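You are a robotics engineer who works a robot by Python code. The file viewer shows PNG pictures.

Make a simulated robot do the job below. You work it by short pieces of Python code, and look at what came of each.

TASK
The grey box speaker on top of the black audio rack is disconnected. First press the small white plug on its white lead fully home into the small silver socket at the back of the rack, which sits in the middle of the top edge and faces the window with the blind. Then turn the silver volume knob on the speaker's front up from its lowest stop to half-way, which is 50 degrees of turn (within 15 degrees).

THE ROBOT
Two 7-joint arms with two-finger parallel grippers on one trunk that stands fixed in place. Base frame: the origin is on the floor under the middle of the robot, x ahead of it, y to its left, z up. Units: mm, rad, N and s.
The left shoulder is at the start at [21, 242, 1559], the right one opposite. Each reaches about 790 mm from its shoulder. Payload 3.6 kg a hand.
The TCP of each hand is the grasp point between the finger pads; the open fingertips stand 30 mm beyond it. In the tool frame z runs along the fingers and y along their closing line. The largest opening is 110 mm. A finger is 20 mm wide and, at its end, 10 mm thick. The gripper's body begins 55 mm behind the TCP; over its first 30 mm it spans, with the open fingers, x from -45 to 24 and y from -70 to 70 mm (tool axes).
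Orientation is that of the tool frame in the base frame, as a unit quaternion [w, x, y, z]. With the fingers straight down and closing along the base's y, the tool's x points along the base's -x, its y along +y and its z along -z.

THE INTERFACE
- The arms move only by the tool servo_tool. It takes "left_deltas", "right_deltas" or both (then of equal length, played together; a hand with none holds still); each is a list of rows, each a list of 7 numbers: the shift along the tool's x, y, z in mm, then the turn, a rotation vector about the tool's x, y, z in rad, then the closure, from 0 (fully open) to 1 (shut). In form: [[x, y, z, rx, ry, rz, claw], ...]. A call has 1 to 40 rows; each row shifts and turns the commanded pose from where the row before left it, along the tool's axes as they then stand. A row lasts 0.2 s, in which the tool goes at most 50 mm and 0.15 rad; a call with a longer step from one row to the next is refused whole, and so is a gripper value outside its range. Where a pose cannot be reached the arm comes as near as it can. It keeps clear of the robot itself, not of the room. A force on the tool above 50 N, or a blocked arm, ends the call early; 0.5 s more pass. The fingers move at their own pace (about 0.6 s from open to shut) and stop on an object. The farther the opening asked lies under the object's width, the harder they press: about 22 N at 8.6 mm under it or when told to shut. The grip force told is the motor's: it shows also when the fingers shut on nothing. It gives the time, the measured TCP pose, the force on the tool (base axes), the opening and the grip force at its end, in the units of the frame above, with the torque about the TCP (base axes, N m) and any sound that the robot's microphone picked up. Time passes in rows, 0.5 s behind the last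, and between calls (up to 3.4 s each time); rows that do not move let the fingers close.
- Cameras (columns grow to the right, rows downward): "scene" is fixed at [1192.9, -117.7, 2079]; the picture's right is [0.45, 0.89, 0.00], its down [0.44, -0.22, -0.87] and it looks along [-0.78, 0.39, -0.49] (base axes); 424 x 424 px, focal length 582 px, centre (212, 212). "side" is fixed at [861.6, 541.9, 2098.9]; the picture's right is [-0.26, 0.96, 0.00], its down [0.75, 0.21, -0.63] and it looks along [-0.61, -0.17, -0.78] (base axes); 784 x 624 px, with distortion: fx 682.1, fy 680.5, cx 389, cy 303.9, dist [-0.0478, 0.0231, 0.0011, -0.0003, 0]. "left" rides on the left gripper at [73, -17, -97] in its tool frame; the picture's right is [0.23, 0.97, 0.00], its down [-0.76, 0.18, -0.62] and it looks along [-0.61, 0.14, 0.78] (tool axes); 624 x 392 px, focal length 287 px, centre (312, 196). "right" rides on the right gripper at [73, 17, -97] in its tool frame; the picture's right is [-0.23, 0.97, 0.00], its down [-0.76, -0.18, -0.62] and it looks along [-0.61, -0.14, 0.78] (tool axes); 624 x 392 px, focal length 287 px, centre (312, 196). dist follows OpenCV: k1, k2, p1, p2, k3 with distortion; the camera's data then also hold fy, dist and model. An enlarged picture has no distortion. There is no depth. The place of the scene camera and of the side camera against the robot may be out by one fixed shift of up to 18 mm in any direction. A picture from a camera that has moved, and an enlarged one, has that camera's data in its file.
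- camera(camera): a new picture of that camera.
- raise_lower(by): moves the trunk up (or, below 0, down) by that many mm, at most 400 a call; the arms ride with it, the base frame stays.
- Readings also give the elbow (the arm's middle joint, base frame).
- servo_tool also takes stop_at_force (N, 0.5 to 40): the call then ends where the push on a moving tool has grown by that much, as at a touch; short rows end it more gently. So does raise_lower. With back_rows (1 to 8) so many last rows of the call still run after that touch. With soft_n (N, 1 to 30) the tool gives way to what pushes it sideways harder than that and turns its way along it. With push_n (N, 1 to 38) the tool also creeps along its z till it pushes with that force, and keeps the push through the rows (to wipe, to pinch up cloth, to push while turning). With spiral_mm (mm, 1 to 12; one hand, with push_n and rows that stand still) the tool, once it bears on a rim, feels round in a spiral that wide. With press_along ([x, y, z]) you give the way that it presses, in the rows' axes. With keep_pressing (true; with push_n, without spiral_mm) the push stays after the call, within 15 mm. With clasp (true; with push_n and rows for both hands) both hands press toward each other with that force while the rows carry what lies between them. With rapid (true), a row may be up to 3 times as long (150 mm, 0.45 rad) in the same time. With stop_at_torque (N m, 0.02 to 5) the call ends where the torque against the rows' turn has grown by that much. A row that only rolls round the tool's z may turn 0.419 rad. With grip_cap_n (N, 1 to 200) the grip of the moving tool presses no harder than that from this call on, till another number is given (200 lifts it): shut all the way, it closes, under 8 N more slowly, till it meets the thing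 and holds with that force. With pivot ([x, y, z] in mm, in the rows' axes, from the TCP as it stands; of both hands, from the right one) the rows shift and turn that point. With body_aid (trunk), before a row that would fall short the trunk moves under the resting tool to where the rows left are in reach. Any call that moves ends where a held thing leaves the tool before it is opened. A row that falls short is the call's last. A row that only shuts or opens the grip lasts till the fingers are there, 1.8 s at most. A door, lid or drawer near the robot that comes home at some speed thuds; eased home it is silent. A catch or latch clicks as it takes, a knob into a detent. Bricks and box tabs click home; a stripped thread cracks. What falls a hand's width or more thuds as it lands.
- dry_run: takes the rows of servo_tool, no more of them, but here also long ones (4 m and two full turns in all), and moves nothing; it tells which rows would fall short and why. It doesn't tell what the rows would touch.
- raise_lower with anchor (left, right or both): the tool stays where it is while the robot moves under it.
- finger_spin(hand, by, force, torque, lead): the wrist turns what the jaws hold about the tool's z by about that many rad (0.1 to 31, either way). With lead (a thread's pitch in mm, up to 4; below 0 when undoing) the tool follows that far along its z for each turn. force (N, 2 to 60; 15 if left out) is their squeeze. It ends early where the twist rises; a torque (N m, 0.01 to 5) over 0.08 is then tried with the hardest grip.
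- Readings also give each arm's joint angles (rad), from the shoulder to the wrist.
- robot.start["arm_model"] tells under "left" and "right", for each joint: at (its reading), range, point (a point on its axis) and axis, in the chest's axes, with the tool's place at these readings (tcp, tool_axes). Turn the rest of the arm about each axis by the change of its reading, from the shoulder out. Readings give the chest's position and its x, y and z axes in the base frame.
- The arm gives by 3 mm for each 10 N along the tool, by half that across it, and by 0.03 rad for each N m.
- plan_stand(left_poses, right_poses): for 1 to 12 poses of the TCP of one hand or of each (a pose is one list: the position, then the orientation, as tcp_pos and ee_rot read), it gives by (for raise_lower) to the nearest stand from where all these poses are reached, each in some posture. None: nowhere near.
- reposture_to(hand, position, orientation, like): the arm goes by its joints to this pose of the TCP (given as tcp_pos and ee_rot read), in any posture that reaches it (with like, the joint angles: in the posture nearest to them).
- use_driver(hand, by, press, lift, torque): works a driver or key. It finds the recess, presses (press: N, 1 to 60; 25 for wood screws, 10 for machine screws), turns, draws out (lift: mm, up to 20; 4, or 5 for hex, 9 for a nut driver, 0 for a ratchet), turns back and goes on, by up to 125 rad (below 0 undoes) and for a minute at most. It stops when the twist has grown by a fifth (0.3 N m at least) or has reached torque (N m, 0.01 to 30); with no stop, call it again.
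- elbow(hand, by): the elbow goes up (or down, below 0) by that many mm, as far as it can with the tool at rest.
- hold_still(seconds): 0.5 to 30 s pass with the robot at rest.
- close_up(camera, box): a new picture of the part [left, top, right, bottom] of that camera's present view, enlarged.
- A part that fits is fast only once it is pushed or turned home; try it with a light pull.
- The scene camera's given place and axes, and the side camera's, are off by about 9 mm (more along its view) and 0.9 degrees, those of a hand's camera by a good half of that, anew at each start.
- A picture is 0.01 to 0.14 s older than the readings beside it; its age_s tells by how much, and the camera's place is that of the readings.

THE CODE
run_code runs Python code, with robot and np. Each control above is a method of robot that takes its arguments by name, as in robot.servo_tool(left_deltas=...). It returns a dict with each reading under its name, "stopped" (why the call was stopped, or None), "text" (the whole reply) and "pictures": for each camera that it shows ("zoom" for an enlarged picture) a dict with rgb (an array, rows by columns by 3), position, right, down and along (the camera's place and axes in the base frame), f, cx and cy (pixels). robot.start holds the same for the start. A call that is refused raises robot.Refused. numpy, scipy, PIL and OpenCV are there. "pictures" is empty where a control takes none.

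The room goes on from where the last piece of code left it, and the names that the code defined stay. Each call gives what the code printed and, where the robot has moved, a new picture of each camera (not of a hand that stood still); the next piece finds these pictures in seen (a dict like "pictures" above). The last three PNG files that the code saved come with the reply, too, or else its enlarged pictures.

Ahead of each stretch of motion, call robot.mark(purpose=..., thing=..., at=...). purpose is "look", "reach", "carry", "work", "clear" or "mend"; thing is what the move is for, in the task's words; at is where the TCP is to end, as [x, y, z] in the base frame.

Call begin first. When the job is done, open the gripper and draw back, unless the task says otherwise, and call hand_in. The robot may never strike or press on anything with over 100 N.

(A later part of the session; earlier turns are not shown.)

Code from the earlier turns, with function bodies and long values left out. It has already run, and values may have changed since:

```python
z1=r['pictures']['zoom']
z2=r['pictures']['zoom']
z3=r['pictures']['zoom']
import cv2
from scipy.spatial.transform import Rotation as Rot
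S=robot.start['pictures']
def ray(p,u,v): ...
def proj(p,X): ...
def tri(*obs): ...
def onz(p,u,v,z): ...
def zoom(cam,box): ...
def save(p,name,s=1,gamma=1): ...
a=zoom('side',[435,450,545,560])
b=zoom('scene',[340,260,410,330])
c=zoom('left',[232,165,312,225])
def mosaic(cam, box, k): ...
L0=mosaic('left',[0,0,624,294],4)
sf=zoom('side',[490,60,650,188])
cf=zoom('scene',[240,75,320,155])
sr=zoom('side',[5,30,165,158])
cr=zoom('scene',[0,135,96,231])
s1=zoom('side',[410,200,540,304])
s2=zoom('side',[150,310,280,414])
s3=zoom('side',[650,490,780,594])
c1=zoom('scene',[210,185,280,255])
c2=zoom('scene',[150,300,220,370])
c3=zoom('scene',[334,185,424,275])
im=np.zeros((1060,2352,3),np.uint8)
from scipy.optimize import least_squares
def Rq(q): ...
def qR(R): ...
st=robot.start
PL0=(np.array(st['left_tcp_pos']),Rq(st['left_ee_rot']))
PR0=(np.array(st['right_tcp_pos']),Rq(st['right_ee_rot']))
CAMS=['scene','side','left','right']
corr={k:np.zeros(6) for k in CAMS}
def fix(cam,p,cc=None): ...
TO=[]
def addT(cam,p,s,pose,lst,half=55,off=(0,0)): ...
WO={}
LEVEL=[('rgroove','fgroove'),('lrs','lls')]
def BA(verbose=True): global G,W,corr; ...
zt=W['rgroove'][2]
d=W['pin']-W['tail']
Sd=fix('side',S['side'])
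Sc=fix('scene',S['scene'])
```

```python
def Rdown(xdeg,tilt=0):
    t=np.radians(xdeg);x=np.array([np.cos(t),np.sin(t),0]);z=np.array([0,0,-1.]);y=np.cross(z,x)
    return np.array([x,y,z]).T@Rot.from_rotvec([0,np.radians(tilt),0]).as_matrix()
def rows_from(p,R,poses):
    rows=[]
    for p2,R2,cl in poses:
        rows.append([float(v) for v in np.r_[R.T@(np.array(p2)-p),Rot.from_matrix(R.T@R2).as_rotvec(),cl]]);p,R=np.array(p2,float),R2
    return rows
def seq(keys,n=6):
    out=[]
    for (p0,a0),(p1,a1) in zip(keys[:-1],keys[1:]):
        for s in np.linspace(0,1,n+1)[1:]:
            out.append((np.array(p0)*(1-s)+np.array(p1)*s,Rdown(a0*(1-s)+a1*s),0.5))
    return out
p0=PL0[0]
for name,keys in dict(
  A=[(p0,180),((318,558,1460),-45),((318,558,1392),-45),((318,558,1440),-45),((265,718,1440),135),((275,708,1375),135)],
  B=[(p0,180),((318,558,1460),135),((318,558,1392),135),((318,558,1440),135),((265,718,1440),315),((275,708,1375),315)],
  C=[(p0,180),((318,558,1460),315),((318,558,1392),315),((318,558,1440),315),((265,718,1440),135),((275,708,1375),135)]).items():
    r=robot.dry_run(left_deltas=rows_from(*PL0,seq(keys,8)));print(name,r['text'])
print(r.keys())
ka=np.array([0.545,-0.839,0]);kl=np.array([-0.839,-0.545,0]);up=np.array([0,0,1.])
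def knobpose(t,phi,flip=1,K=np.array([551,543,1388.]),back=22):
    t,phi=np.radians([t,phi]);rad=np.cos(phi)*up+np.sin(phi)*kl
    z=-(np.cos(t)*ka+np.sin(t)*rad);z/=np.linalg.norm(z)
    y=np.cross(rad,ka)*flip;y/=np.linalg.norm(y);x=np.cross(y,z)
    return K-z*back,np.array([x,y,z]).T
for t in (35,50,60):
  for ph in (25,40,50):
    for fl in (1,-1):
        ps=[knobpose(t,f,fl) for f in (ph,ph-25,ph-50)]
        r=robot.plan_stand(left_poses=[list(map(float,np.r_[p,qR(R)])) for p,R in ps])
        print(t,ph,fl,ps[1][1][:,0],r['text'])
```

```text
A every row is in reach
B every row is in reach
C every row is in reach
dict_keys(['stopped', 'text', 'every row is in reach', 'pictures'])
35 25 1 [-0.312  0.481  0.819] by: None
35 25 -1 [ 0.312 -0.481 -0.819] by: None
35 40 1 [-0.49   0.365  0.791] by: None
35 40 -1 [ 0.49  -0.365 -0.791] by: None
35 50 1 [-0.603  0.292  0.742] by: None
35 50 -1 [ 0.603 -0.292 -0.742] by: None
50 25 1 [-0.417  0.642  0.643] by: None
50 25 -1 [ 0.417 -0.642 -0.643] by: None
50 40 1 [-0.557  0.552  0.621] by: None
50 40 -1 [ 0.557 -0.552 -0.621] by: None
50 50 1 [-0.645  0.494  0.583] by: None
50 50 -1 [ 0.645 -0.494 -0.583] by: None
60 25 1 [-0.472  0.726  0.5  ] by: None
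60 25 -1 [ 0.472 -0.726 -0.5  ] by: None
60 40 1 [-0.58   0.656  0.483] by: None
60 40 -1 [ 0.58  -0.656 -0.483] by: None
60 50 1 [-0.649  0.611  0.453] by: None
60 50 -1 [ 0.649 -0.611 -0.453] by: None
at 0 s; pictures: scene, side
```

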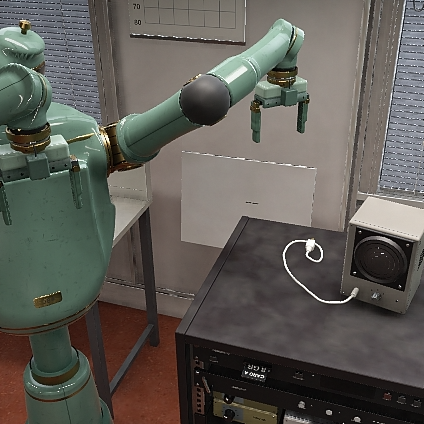

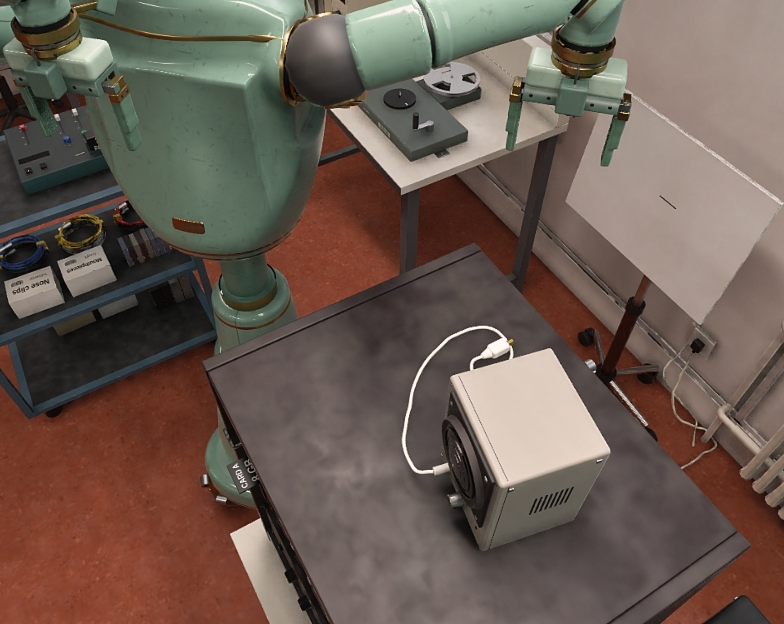

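```python
AM=robot.start['arm_model']['left']
q0=np.array(AM['at']);lim=np.array(AM['range']);PT=np.array(AM['point']);AX=np.array(AM['axis']);AX/=np.linalg.norm(AX,axis=1)[:,None]
chest=(np.array(st['chest position']),np.array(st['chest axes']).T)
def fk(q,ch=None,pts=False):
    ch=ch or chest
    R=np.eye(3);t=np.zeros(3);P=[]
    for i in range(7):
        P.append(ch[0]+ch[1]@(R@PT[i]+t))
        Ri=Rot.from_rotvec(AX[i]*(q[i]-q0[i])).as_matrix()
        t=t+R@(PT[i]-Ri@PT[i]);R=R@Ri
    p=ch[0]+ch[1]@(R@np.array(AM['tcp'])+t);RR=ch[1]@R@np.array(AM['tool_axes']).T
    return (p,RR,np.array(P)) if pts else (p,RR)
def ik(p,R,qi,ch=None,w=0.3):
    def f(q):
        pp,RR=fk(q,ch);return np.r_[pp-p,200*Rot.from_matrix(R.T@RR).as_rotvec(),w*(q-qi)]
    o=least_squares(f,np.clip(qi,lim[:,0]+1e-3,lim[:,1]-1e-3),bounds=(lim[:,0],lim[:,1]));return o.x,np.linalg.norm(o.fun[:6])
print(fk(q0,pts=True))
q=q0.copy()
keys=[(p0,180),((318,558,1460),-45),((318,558,1392),-45),((318,558,1440),-45),((265,718,1440),135),((275,708,1375),135)]
for i,(p,R,_) in enumerate(seq(keys,8)):
    q,e=ik(p,R,q)
    if i%4==3: print(i,q,round(e,2),fk(q,pts=True)[2][3])
for t in (30,45,60,70,80):
    s=''
    for ph in (90,75,60,45,30,15,0,-15):
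        p,R=knobpose(t,ph,-1)
        r=robot.plan_stand(left_poses=[list(map(float,np.r_[p,qR(R)]))]);s+=f' {ph}:{r["by"]}({np.linalg.norm(p-190*R[:,2]-[21,242,1559]):.0f})'
    print(t,s)
```

```text
(array([ 132.38 ,  579.379, 1586.281]), array([[-1.,  0.,  0.],
       [ 0.,  1., -0.],
       [ 0.,  0., -1.]]), array([[  20.035,  173.596, 1558.82 ],
       [  20.049,  241.596, 1558.807],
       [  97.766,  259.69 , 1607.825],
       [ 268.459,  328.381, 1729.019],
       [ 239.237,  416.592, 1755.369],
       [ 132.317,  579.417, 1776.282],
       [ 132.391,  579.406, 1721.282]]))
3 [ 2.427  0.062  1.742  1.814  0.325  1.458 -0.889] 0.0 [ 227.222  289.532 1789.013]
7 [ 2.644  0.312  2.323  1.681 -0.075  1.066 -2.054] 0.0 [ 176.845  357.723 1804.052]
11 [ 2.595  0.354  2.352  1.709 -0.03   0.957 -2.03 ] 0.0 [ 186.661  369.108 1791.608]
15 [ 2.539  0.4    2.387  1.724  0.011  0.856 -2.01 ] 0.0 [ 196.663  381.481 1776.648]
19 [ 2.579  0.367  2.362  1.715 -0.018  0.927 -2.024] 0.0 [ 189.588  372.675 1787.477]
23 [ 2.616  0.336  2.339  1.699 -0.048  1.001 -2.04 ] 0.0 [ 182.555  364.293 1797.035]
27 [ 2.301  0.354  1.991  1.463  0.349  1.307 -1.027] 0.0 [ 239.491  374.799 1738.571]
31 [1.979 0.552 1.685 1.113 0.58  1.731 0.21 ] 0.0 [ 251.43   429.976 1654.652]
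35 [1.913 0.54  1.739 1.153 0.657 1.661 0.226] 0.0 [ 260.022  426.705 1638.544]
39 [1.847 0.532 1.794 1.177 0.73  1.596 0.244] 0.0 [ 266.893  424.26  1621.348]
30  90:-200.0(574) 75:-200.0(570) 60:-100.0(574) 45:None(585) 30:None(603) 15:None(625) 0:None(650) -15:None(676)
45  90:-200.0(524) 75:-200.0(517) 60:-100.0(522) 45:-100.0(540) 30:0.0(567) 15:None(600) 0:None(637) -15:None(674)
60  90:0.0(480) 75:0.0(470) 60:0.0(478) 45:0.0(501) 30:0.0(536) 15:None(579) 0:None(625) -15:None(671)
70  90:0.0(457) 75:0.0(446) 60:0.0(455) 45:0.0(481) 30:0.0(520) 15:0.0(568) 0:None(619) -15:None(669)
80  90:0.0(441) 75:0.0(430) 60:0.0(439) 45:0.0(467) 30:0.0(509) 15:0.0(560) 0:None(614) -15:None(667)
at 0 s; pictures: scene, side
```

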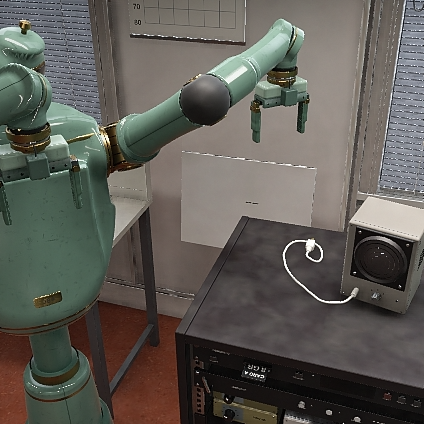

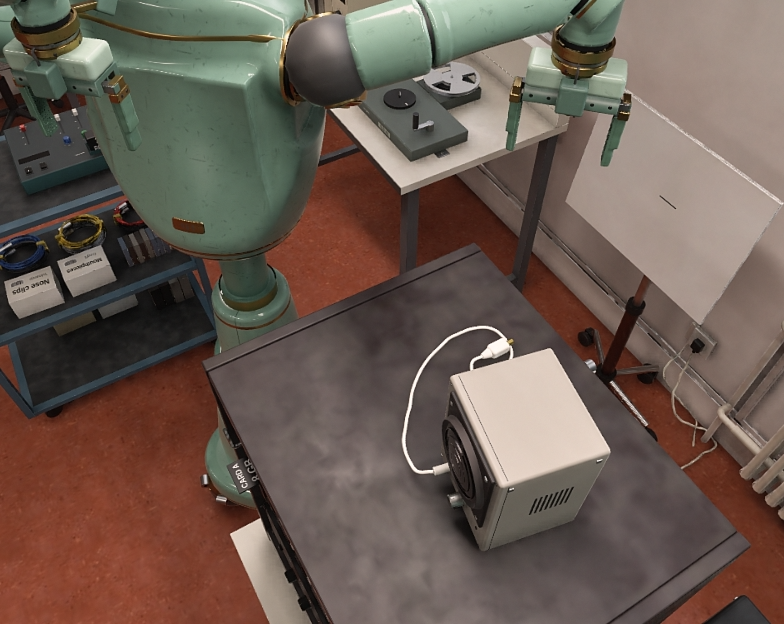

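```python
last=st
def cur(): return np.array(last['left_tcp_pos'],float),Rq(last['left_ee_rot'])
def prof(n,ramp=4):
    v=np.minimum(1,np.minimum(np.arange(1,n+1),np.arange(n,0,-1))/(ramp+1.));v=np.sin(v*np.pi/2)
    return np.cumsum(v)/v.sum()
def claw(w): return float(1-w/110)
def go(poses,frm=None,**kw):
    global last,cmd
    p,R=frm or cur()
    last=robot.servo_tool(left_deltas=rows_from(p,R,poses),**kw);cmd=(np.array(poses[-1][0],float),poses[-1][1])
    print('\n'.join(l for l in last['text'].split('\n') if not l.startswith('right_') and not l.startswith('chest axes')))
    p,R=cur();print('err',p-cmd[0],np.degrees(Rot.from_matrix(R@cmd[1].T).as_rotvec()))
    return last
tgt=np.array([320,555.7,1435.])
poses=[]
for s in prof(32,4):
    p=p0+(tgt-p0)*np.array([s,s,s**1.5]);poses.append((p,Rdown(180-225*s),claw(110-70*min(1,s*1.3))))
print(robot.dry_run(left_deltas=rows_from(*cur(),poses))['text'])
robot.mark(purpose='reach',thing='small white plug',at=[320,555.7,1393])
go(poses)
P1=cur()
L1=mosaic('left',[156,49,468,245],4);save(L1,'L1.png')
```

```text
every row is in reach
clock: 6.9
left_tcp_pos: [321.4, 554.2, 1434.9]
left_ee_rot: [0.0, 0.922, -0.386, 0.0]
left_force: [-0.1, -0.7, 0.0]
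left_ft_torque: [-0.01, 0.01, 0.01]
left_width: 40.3
left_finger_force: 0.0
left_joint angles: [2.601, 0.328, 2.342, 1.709, -0.024, 0.986, -2.051]
left_elbow: [186.3, 359.5, 1796.2]
left joints allow a turn about the tool's z of: [1.396, -6.283]
trunk travel left (down, up): [-672.0, 91.0]
chest position: [-0.1, -0.2, 1559.0]
err [ 1.4 -1.5 -0.1] [ 0.     0.    -0.434]
at 7 s; pictures: scene, left, side, L1.png
```

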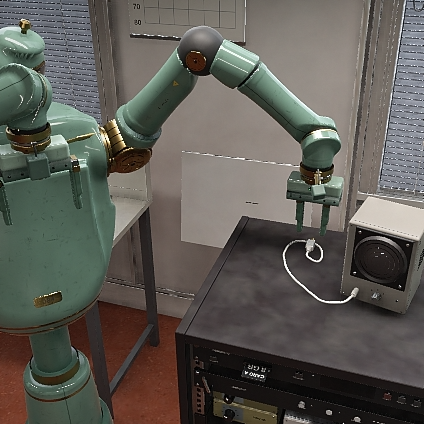

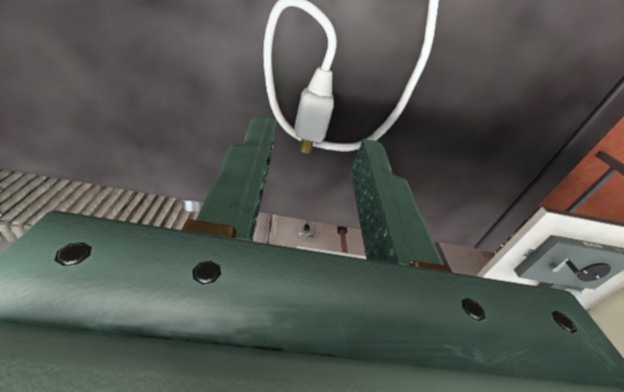

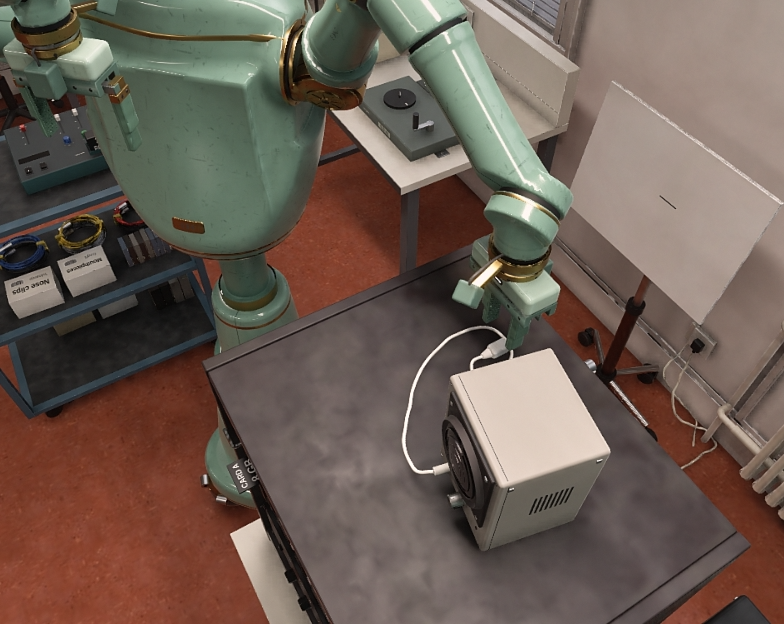

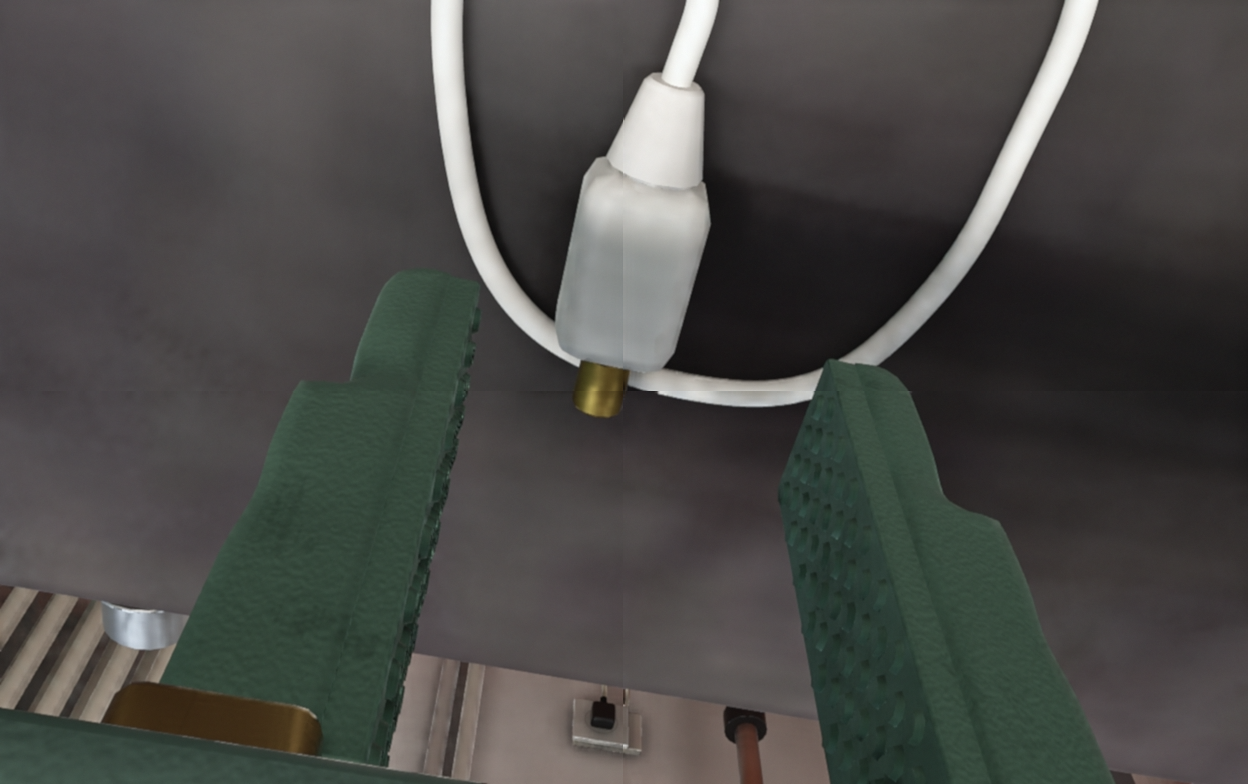

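```python
addT('left',L1,1,P1,[(('f',1,-1),479,282),(('f',1,1),828,360),(('f',-1,1),778,492)],half=20.15)
WO['tail'].append(('left',L1,677,88)); WO['pin'].append(('left',L1,598,396))
BA()
def ortho(cam,p,C,ex,ey,half=50,s=8):
    q=fix(cam,p);n=int(2*half*s)
    uu,vv=np.meshgrid((np.arange(n)+.5)/s-half,half-(np.arange(n)+.5)/s)
    X=np.array(C)+uu[...,None]*ex+vv[...,None]*ey-q['position']
    zc=X@q['along'];mx=q['cx']+q['f']*(X@q['right'])/zc-.5;my=q['cy']+q['f']*(X@q['down'])/zc-.5
    im=cv2.remap(np.asarray(p['rgb'],np.uint8),mx.astype(np.float32),my.astype(np.float32),cv2.INTER_CUBIC)
    ov=im.copy()
    for g in range(-int(half//10)*10,int(half)+1,10):
        k=int((g+half)*s);col=(255,0,0) if g==0 else (0,255,255)
        cv2.line(ov,(k,0),(k,n),col,1);cv2.line(ov,(0,k),(n,k),col,1)
    return cv2.addWeighted(im,0.6,ov,0.4,0)
nb=np.array([np.cos(np.radians(135)),np.sin(np.radians(135)),0]);eb=np.array([nb[1],-nb[0],0])
C=np.array([320,555.7,1368.5])
o1=ortho('left',L1,C,eb,nb,40,8);o2=ortho('left',c,C,eb,nb,40,8);o3=ortho('side',z1,C,eb,nb,40,8);o4=ortho('left',L1,C-[0,0,6.5],eb,nb,40,8)
save(np.vstack([np.hstack([o1,o2]),np.hstack([o3,o4])]),'o.png')
sc1=zoom('scene',[278,198,348,268]);save(sc1,'sc1.png',2)
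sd1=zoom('side',[440,275,570,379]);save(sd1,'sd1.png',1.5)
```

```text
scene [ 7.624 -9.409 -7.694] [-0.718 -0.694  0.359]
side [  5.636  -2.482 -14.522] [0.016 0.347 0.391]
left [-1.085  1.477  7.   ] [-0.311 -0.227 -0.254]
right [-0. -0. -0.] [ 0. -0. -0.]
G [  9.44   22.449  45.937  25.237 -63.713  30.004] cost 35.10804597309961
rgroove [ 141.505  502.876 1359.851] [0.754 0.522 1.025]
fgroove [ 449.948  192.96  1360.002] [0.841 0.67  1.049]
pin [ 305.723  571.912 1369.115] [0.707 0.441 1.351]
tail [ 339.808  537.099 1370.105] [0.517 0.401 1.239]
bscrew [ 583.312  566.665 1428.967] [1.492 1.209 1.985]
led [ 578.928  570.147 1392.043] [1.413 1.171 2.022]
lrs [ 588.95   576.842 1370.898] [1.285 1.163 1.764]
lls [ 493.369  514.84  1370.888] [1.296 0.891 1.737]
knob [ 556.457  536.404 1389.511] [1.365 1.064 1.91 ]
  res ('side', ('f', -1, -1)) [1.773 0.211]
  res ('side', ('f', -1, 1)) [-1.73  -0.879]
  res ('side', ('f', -1, 1)) [-2.034 -0.443]
  res ('scene', ('f', -1, 1)) [-1.601  0.412]
  res ('left', ('f', 1, -1)) [-0.646  2.422]
  res ('left', ('f', 1, 1)) [-1.624  1.252]
  res ('left', ('f', -1, 1)) [-2.235  0.817]
  res ('left', ('f', 1, -1)) [ 4.063 -1.598]
  res ('left', ('f', 1, 1)) [ 0.576 -2.916]
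  res ('left', ('f', -1, 1)) [ 0.617 -3.726]
  res ('side', 'pin') [-1.63   0.844]
  res ('scene', 'pin') [0.101 3.054]
  res ('left', 'pin') [-0.049  3.272]
at 7 s; pictures: o.png, sc1.png, sd1.png
```

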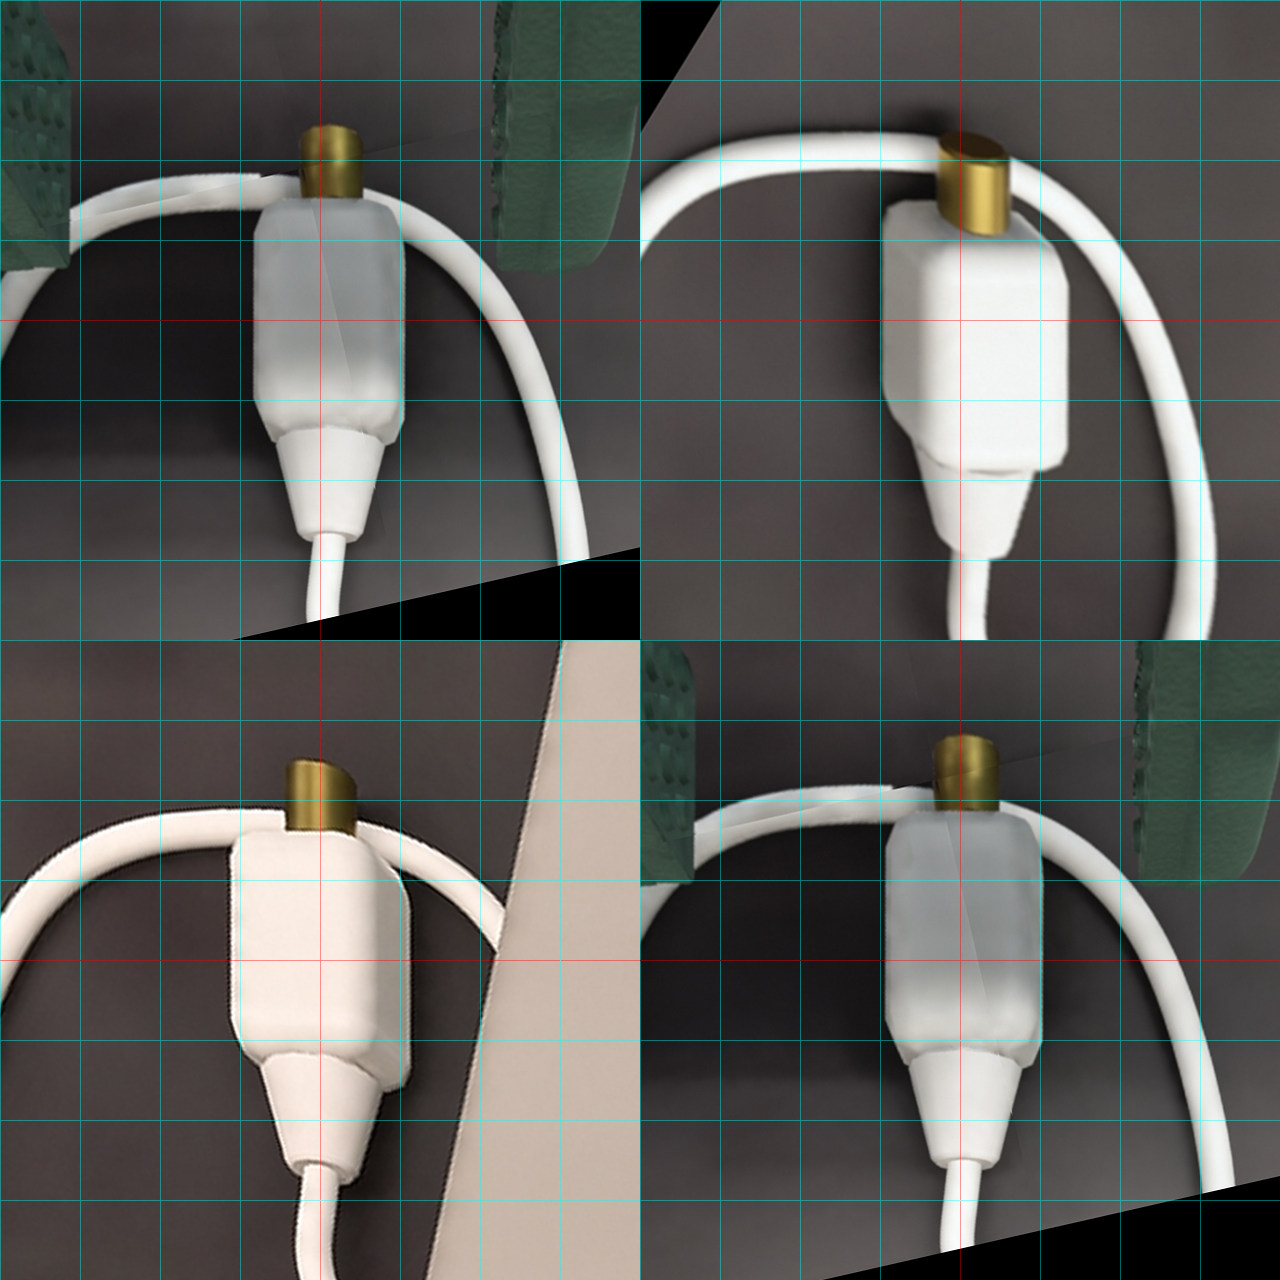

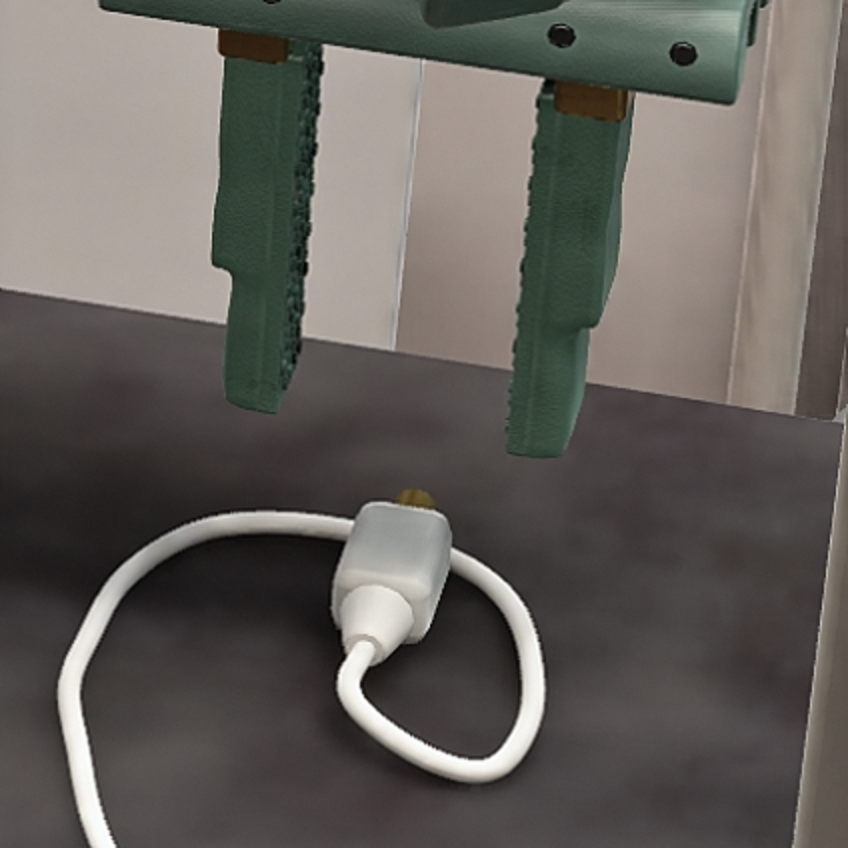

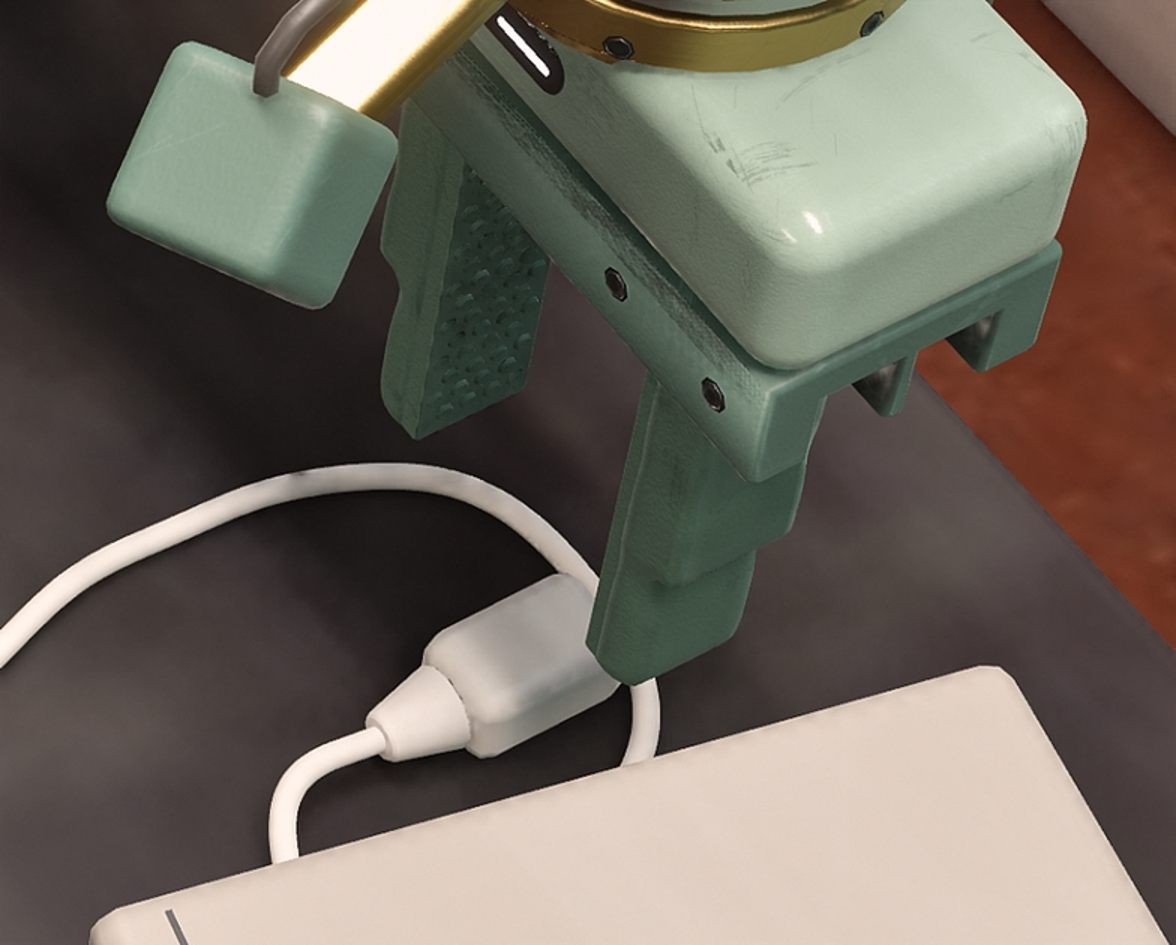

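```python
addT('scene',sc1,2,P1,[(('f',1,1),276,413),(('f',1,-1),507,452)],half=20.15)
addT('side',sd1,1.5,P1,[(('f',1,1),417,438),(('f',-1,1),526,388),(('f',1,-1),586,644)],half=20.15)
addT('scene',sc1,2,P1,[(('t',1,-1),561,35),(('t',0,-1),683,53)])
addT('side',sd1,1.5,P1,[(('t',1,-1),615,284),(('t',0,-1),712,395)])
WO['pin']=[('side',z1,264,172),('left',c,539/1.5,224/1.5),('left',L1,597,404)]
WO['tail']=[o for o in WO['tail'] if o[0]!='scene']+[('scene',sc1,363/2,650/2)]
def BA(verbose=True):
    global corr,W,G
    names=list(WO)
    x0=np.concatenate([corr[k] for k in CAMS]+[[9.5,22,46,25,-64,30,0.5]]+[tri(*[(fix(cm,p),u,v) for cm,p,u,v in WO[n]])[0] for n in names])
    def res(x,lab=False):
        cc={k:x[6*i:6*i+6] for i,k in enumerate(CAMS)};g=x[24:31];P=dict(zip(names,x[31:].reshape(-1,3)))
        r=[];L=[]
        def e(cm,p,X,u,v):
            q=fix(cm,p,cc[cm]);d=(X-q['position'])@q['along']
            return (proj(q,X)-[u,v])*d/q['f']/(0.25+d*0.0004)
        for cm,p,u,v,pose,kind,half in TO:
            t=np.array([kind[1]*g[0],kind[2]*(half+g[6]),g[5]]) if kind[0]=='f' else np.array([-g[1] if kind[0]=='s' else g[1],kind[2]*g[2+kind[1]],g[4]])
            r.append(e(cm,p,pose[0]+pose[1]@t,u,v));L.append((cm,kind))
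        for n in names:
            for cm,p,u,v in WO[n]: r.append(e(cm,p,P[n],u,v));L.append((cm,n))
        if lab: return list(zip(L,r))
        for k in CAMS:
            s=(12,0.012) if k in('scene','side') else (3.5,0.007)
            r+= [cc[k][:3]/s[0],cc[k][3:]/s[1]]
        r.append([(g[0]-10)/1,(g[5]-30)/0.5,(g[6]-.5)/1])
        for n1,n2 in LEVEL: r.append([(P[n1][2]-P[n2][2])/0.5])
        return np.concatenate(r)
    o=least_squares(res,x0,loss='soft_l1',x_scale='jac')
    x=o.x;corr={k:x[6*i:6*i+6] for i,k in enumerate(CAMS)};G=x[24:31];W=dict(zip(names,x[31:].reshape(-1,3)))
    sd=np.sqrt(np.diag(np.linalg.pinv(o.jac.T@o.jac)))
    for k in CAMS: print(k,corr[k][:3],np.degrees(corr[k][3:]))
    print('G',G,'cost',o.cost)
    for i,n in enumerate(names): print(n,W[n],sd[31+3*i:34+3*i])
    for l,r in res(x,True):
        if np.abs(r).max()>1.5: print('  res',l,r)
BA()
for P,p in ((PL0,L0),(P1,L1)): print('cam in tool',P[1].T@(p['position']-P[0]),P[1].T@p['along'],P[1].T@p['right'])
d=W['pin']-W['tail'];print('plug dir',np.degrees(np.arctan2(d[1],d[0])),np.linalg.norm(d),(W['pin']+W['tail'])/2)
```

```text
scene [11.395 -3.849 -9.139] [-0.468 -0.875  0.564]
side [  0.176   3.704 -14.714] [0.391 0.636 0.502]
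left [-1.044  2.368  4.332] [-0.087 -0.165 -0.141]
right [ 0.  0. -0.] [-0. -0.  0.]
G [  9.561  23.846  45.975  25.258 -64.035  30.005   0.929] cost 27.86051941383899
rgroove [ 139.865  502.576 1359.141] [0.656 0.488 0.927]
fgroove [ 449.755  192.137 1359.335] [0.866 0.675 0.973]
pin [ 305.292  572.065 1368.263] [0.462 0.348 1.026]
tail [ 339.972  536.534 1368.782] [0.46  0.418 1.021]
bscrew [ 585.373  564.632 1428.53 ] [1.063 0.845 1.669]
led [ 580.681  568.158 1391.567] [1.043 0.827 1.698]
lrs [ 590.582  574.797 1370.442] [0.926 0.808 1.44 ]
lls [ 494.588  513.36  1370.443] [1.015 0.669 1.424]
knob [ 558.076  534.593 1389.101] [1.035 0.762 1.629]
  res ('left', ('f', 1, -1)) [-0.964  3.299]
  res ('left', ('f', 1, 1)) [-3.126  1.349]
  res ('left', ('f', -1, 1)) [-3.403  0.713]
  res ('left', ('f', 1, 1)) [ 1.213 -2.17 ]
  res ('left', ('f', -1, 1)) [ 1.48  -3.257]
  res ('side', ('f', -1, 1)) [-1.578  0.469]
cam in tool [ 72.926 -16.354 -96.454] [-0.609  0.14   0.781] [0.226 0.974 0.001]
cam in tool [ 71.429 -17.512 -97.   ] [-0.608  0.143  0.781] [ 0.227  0.974 -0.002]
plug dir 134.30620140502484 49.65336958224728 [ 322.632  554.299 1368.522]
at 7 s; pictures: none, as the robot has not moved
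```

```python
MO=np.array([72.7,-17,-96.8]);MR=np.array([[0.2265,0.974,0],[0,0,0],[-0.6085,0.1415,0.781]]);MR[1]=np.cross(MR[2],MR[0]);U,_,Vt=np.linalg.svd(MR.T);MR=U@Vt
def tcp_cam(p):
    R=np.array([p['right'],p['down'],p['along']]).T;U,_,Vt=np.linalg.svd(R);R=U@Vt@MR.T
    return p['position']-R@MO,R
def avgpose(A,B): return (A[0]+B[0])/2,Rot.from_matrix([A[1],B[1]]).mean().as_matrix()
print(tcp_cam(L0),tcp_cam(L1))
TO2=[]
for cm,p,u,v,pose,kind,half in TO:
    if cm=='left': pose=tcp_cam(p)
    elif pose is PL0: pose=avgpose(PL0,tcp_cam(L0))
    elif pose is P1: pose=avgpose(P1,tcp_cam(L1))
    TO2.append((cm,p,u,v,pose,kind,half))
TO=TO2
BA()
d=W['pin']-W['tail'];print('plug dir',np.degrees(np.arctan2(d[1],d[0])),np.linalg.norm(d),(W['pin']+W['tail'])/2)
C=(W['pin']+W['tail'])/2
o1=ortho('left',L1,C,eb,nb,30,8);o2=ortho('left',c,C,eb,nb,30,8);o3=ortho('side',z1,C,eb,nb,30,8)
save(np.hstack([o1,o2,o3]),'o.png')
```

```text
(array([ 133.322,  580.   , 1585.366]), array([[-1.   , -0.001, -0.002],
       [-0.001,  1.   , -0.001],
       [ 0.002, -0.001, -1.   ]])) (array([ 320.745,  555.308, 1435.119]), array([[ 0.702, -0.712, -0.001],
       [-0.712, -0.702, -0.001],
       [ 0.   ,  0.002, -1.   ]]))
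scene [10.633 -5.396 -9.239] [-0.541 -0.83   0.507]
side [  2.58    2.805 -14.877] [0.329 0.508 0.466]
left [-1.311  2.721  5.43 ] [ 0.013 -0.095 -0.164]
right [-0. -0. -0.] [ 0. -0. -0.]
G [  9.741  23.691  45.978  25.262 -64.024  30.003   0.947] cost 11.175890736839586
rgroove [ 140.152  502.803 1359.132] [0.589 0.449 0.921]
fgroove [ 449.922  192.468 1359.33 ] [0.828 0.647 0.966]
pin [ 305.014  572.321 1368.045] [0.426 0.313 1.004]
tail [ 339.608  536.958 1368.542] [0.405 0.331 0.993]
bscrew [ 584.922  565.564 1428.454] [1.039 0.823 1.626]
led [ 580.308  569.053 1391.502] [1.018 0.807 1.656]
lrs [ 590.244  575.698 1370.382] [0.901 0.787 1.401]
lls [ 494.348  514.047 1370.382] [0.987 0.655 1.385]
knob [ 557.737  535.421 1389.017] [1.012 0.744 1.593]
plug dir 134.37008378542575 49.47262571425249 [ 322.311  554.639 1368.294]
at 7 s; pictures: o.png
```

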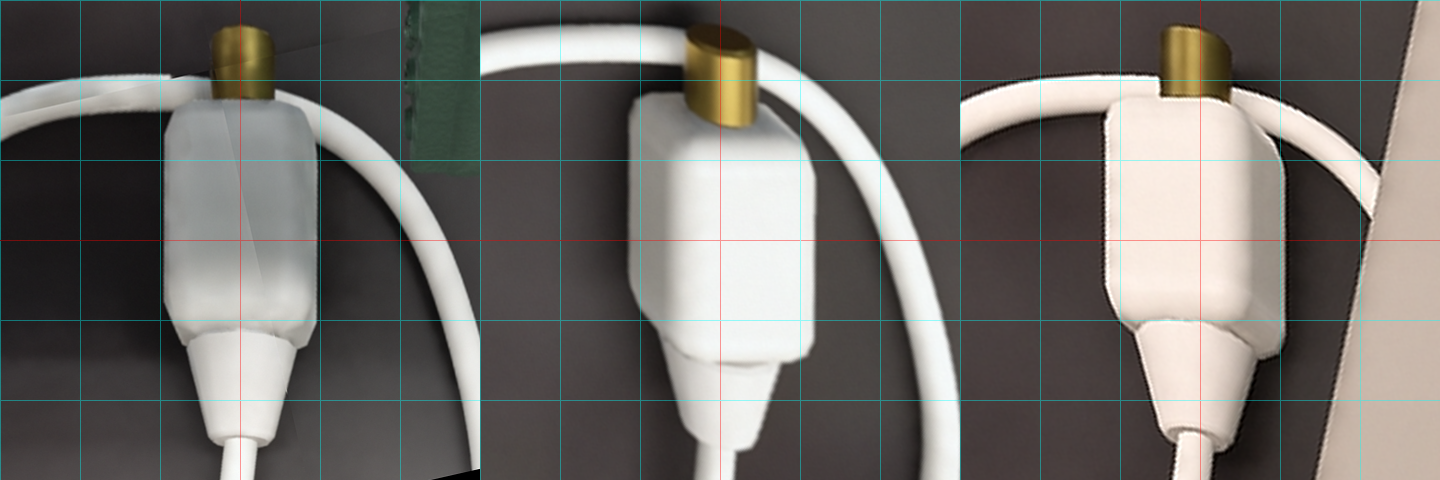

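```python
def line(A,B,n,w0,w1=None,ramp=2):
    w1=w0 if w1 is None else w1
    rv=Rot.from_matrix(B[1]@A[1].T).as_rotvec()
    return [(A[0]+(np.array(B[0])-A[0])*s,Rot.from_rotvec(rv*s).as_matrix()@A[1],claw(w0+(w1-w0)*min(1,2*s))) for s in prof(n,ramp)]
A=tcp_cam(L1)
g=C-0.8*nb;g[2]=1394
robot.mark(purpose='reach',thing='small white plug',at=[float(v) for v in g])
go(line(A,(g,Rdown(-45.6)),7,40,27),frm=A,stop_at_force=6)
L2=zoom('left',[218,78,426,209]);save(L2,'L2.png',2);print(tcp_cam(L2))
sc2=zoom('scene',[278,208,348,278]);save(sc2,'sc2.png',2)
sd2=zoom('side',[440,285,570,389]);save(sd2,'sd2.png',1.2)
```

```text
clock: 9.1
left_tcp_pos: [322.4, 554.7, 1394.8]
left_ee_rot: [-0.005, 0.922, -0.386, -0.001]
left_force: [-0.5, 0.8, 4.7]
left_ft_torque: [0.1, -0.03, -0.02]
left_width: 26.3
left_finger_force: 0.4
left_joint angles: [2.534, 0.379, 2.388, 1.728, 0.031, 0.853, -2.021]
left_elbow: [199.4, 377.5, 1781.8]
left joints allow a turn about the tool's z of: [1.396, -6.283]
trunk travel left (down, up): [-672.0, 91.0]
chest position: [1.1, -1.3, 1559.2]
err [-0.477  0.626  0.8  ] [ 0.573 -0.116  0.166]
(array([ 322.954,  555.423, 1395.213]), array([[ 0.702, -0.712,  0.006],
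       [-0.712, -0.702,  0.005],
       [ 0.001, -0.008, -1.   ]]))
at 9 s; pictures: scene, left, side, L2.png, sc2.png, sd2.png
```

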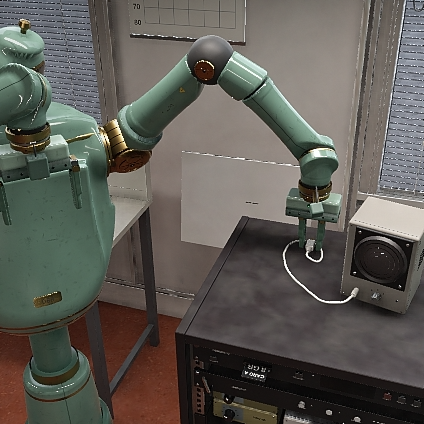

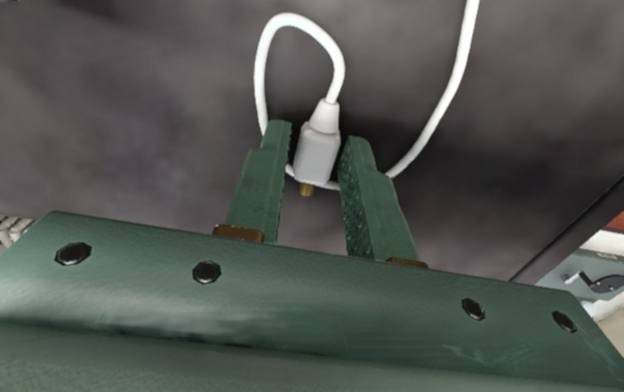

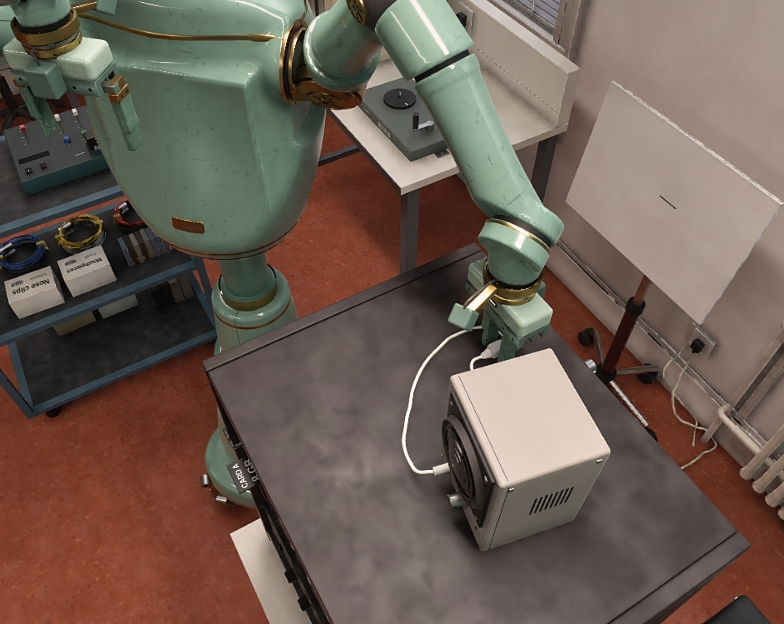

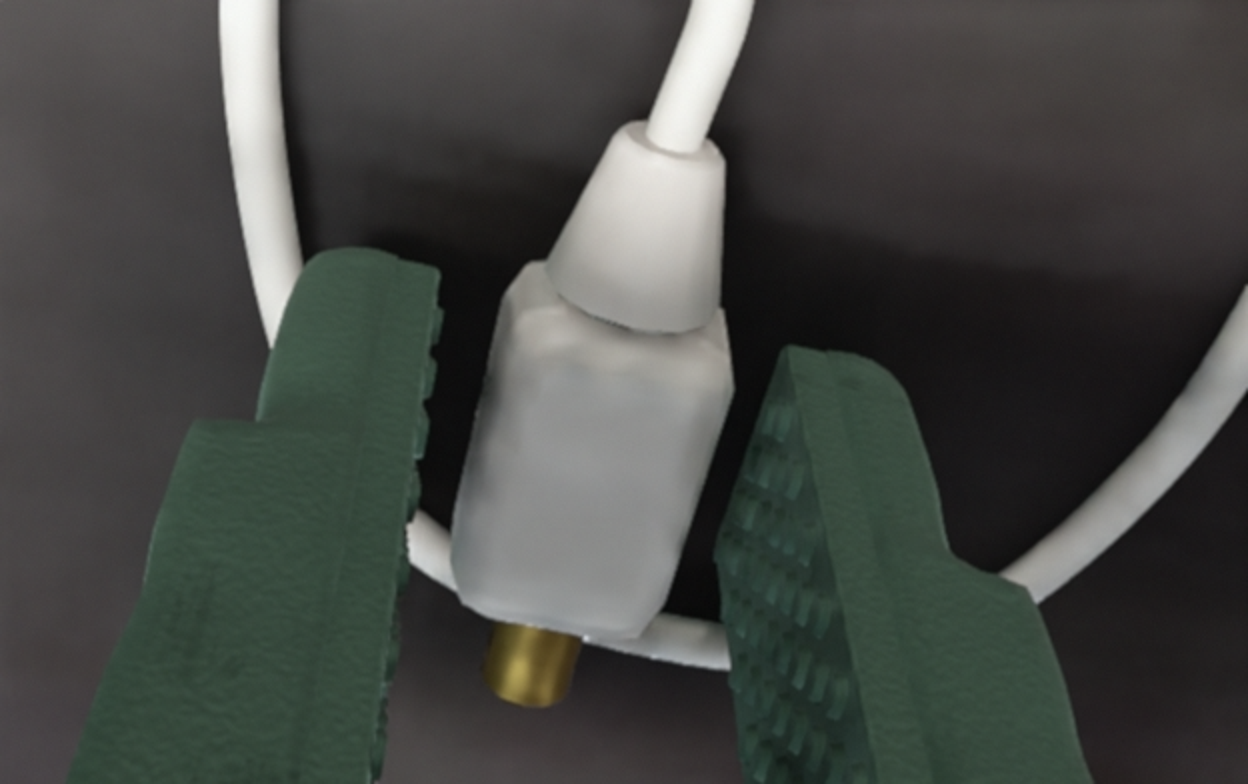

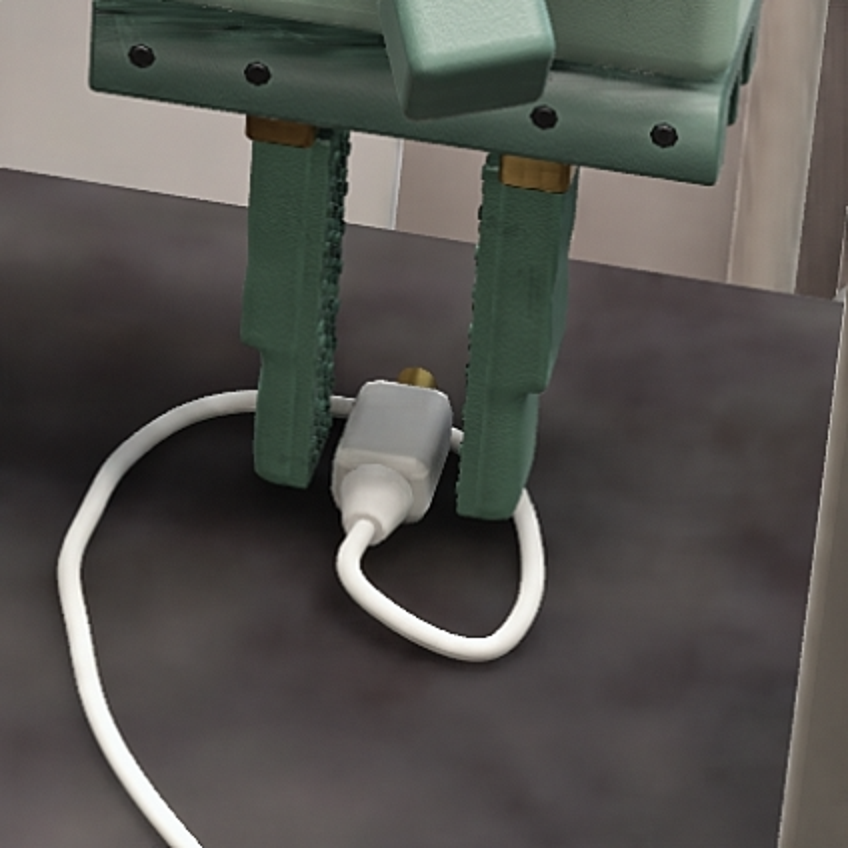

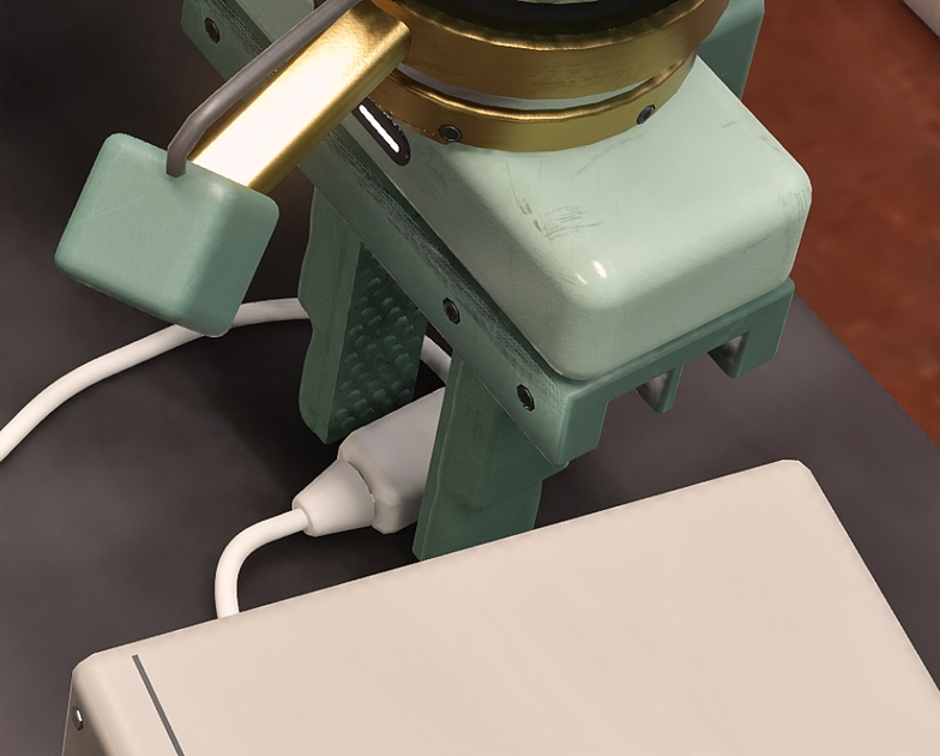

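```python
robot.mark(purpose='reach',thing='small white plug',at=[322.9,554.1,1395])
last=robot.servo_tool(left_deltas=[[0,0,-0.6,0,0,0,claw(20)],[0,0,0,0,0,0,claw(14)],[0,0,0,0,0,0,1],[0,0,0,0,0,0,1]])
print('\n'.join(l for l in last['text'].split('\n') if not l.startswith('right_')))
L3=zoom('left',[258,110,378,210]);save(L3,'L3.png',2);print(tcp_cam(L3))
ss=zoom('side',[530,315,660,419])
# rear edge from three views
zt=1360.2
E=[onz(fix('left',L1),u,v,zt-1) for u,v in ((2,585),(430,655),(800,716))]+[onz(fix('side',z1),u,v,zt-1) for u,v in ((350,2),(592,263),(782,467))]+[onz(fix('scene',sc1),u/2,v/2,zt-1) for u,v in ((2,289),(840,422))]
for e in E: print(e,e@nb,e@eb)
SK=tri((fix('side',z1),630,277),(fix('left',z2),543,178));print(SK);SK=SK[0]
save(np.hstack([ortho('left',z2,SK,eb,nb,30,8),ortho('side',ss,SK,eb,nb,30,8),ortho('left',L1,SK,eb,nb,30,8)]),'o.png')
pts=[(221,313),(205,328),(185,334),(160,334),(130,329),(100,308),(70,282),(45,256),(30,228),(25,200),(33,177),(48,163),(70,159),(95,161),(117,169),(131,185),(134,203),(128,215),(115,217),(100,209),(90,198),(94,190)]
cb=np.array([onz(fix('scene',z3),u,v,zz) for (u,v),zz in zip(pts,[1389,1385,1378,1370,1364]+[1362]*15+[1366,1368])]);print(cb,np.linalg.norm(np.diff(cb,axis=0),axis=1).sum())
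```

```text
clock: 10.5
left_tcp_pos: [323.4, 554.7, 1396.0]
left_ee_rot: [-0.002, 0.922, -0.387, 0.0]
left_force: [-0.2, 1.5, 4.5]
left_mean force: [0.15, 1.2, 4.11]
left_ft_torque: [0.12, -0.02, -0.01]
left_width: 17.3
left_finger_force: 21.7
left_joint angles: [2.532, 0.38, 2.388, 1.724, 0.028, 0.864, -2.025]
left_elbow: [199.4, 377.5, 1781.8]
left joints allow a turn about the tool's z of: [1.396, -6.283]
trunk travel left (down, up): [-672.0, 91.0]
chest position: [1.0, 1.4, 1559.5]
chest axes: [[1.0, 0.0001, -0.0021], [-0.0001, 1.0, -0.0001], [0.0021, 0.0001, 1.0]]
(array([ 324.183,  554.265, 1394.04 ]), array([[ 0.701, -0.713,  0.003],
       [-0.713, -0.701,  0.   ],
       [ 0.002, -0.002, -1.   ]]))
[ 328.365  691.837 1359.2  ] 257.0131585675088 721.3918239420881
[ 271.139  634.261 1359.2  ] 256.76625085311724 640.2147510990696
[ 216.685  579.668 1359.2  ] 256.66743898497424 563.1069931222672
[ 225.997  589.439 1359.2  ] 256.99203646142627 576.6001619007909
[ 306.425  669.844 1359.2  ] 256.97582689564035 690.3266499053514
[ 362.386  726.076 1359.2  ] 257.16829710394154 769.6589252287843
[ 188.676  554.029 1359.2  ] 258.3433018440725 525.1719552716376
[ 305.479  670.526 1359.2  ] 258.12720148289725 690.1404440716433
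(array([ 301.789,  682.287, 1350.038]), array([0.235, 0.235]))
[[ 525.935  509.904 1389.   ]
 [ 530.021  494.017 1385.   ]
 [ 522.336  484.252 1378.   ]
 [ 506.953  475.954 1370.   ]
 [ 487.35   465.843 1364.   ]
 [ 456.663  462.379 1362.   ]
 [ 421.996  460.396 1362.   ]
 [ 387.404  461.569 1362.   ]
 [ 352.433  470.835 1362.   ]
 [ 319.191  487.409 1362.   ]
 [ 294.964  510.117 1362.   ]
 [ 283.423  531.573 1362.   ]
 [ 286.6    550.349 1362.   ]
 [ 298.246  566.373 1362.   ]
 [ 315.917  575.19  1362.   ]
 [ 339.687  571.731 1362.   ]
 [ 361.096  559.313 1362.   ]
 [ 372.195  545.889 1362.   ]
 [ 369.851  535.635 1362.   ]
 [ 355.816  531.631 1362.   ]
 [ 344.685  529.733 1366.   ]
 [ 339.394  536.856 1368.   ]] 475.3782322218575
at 11 s; pictures: scene, left, side, L3.png, o.png
```

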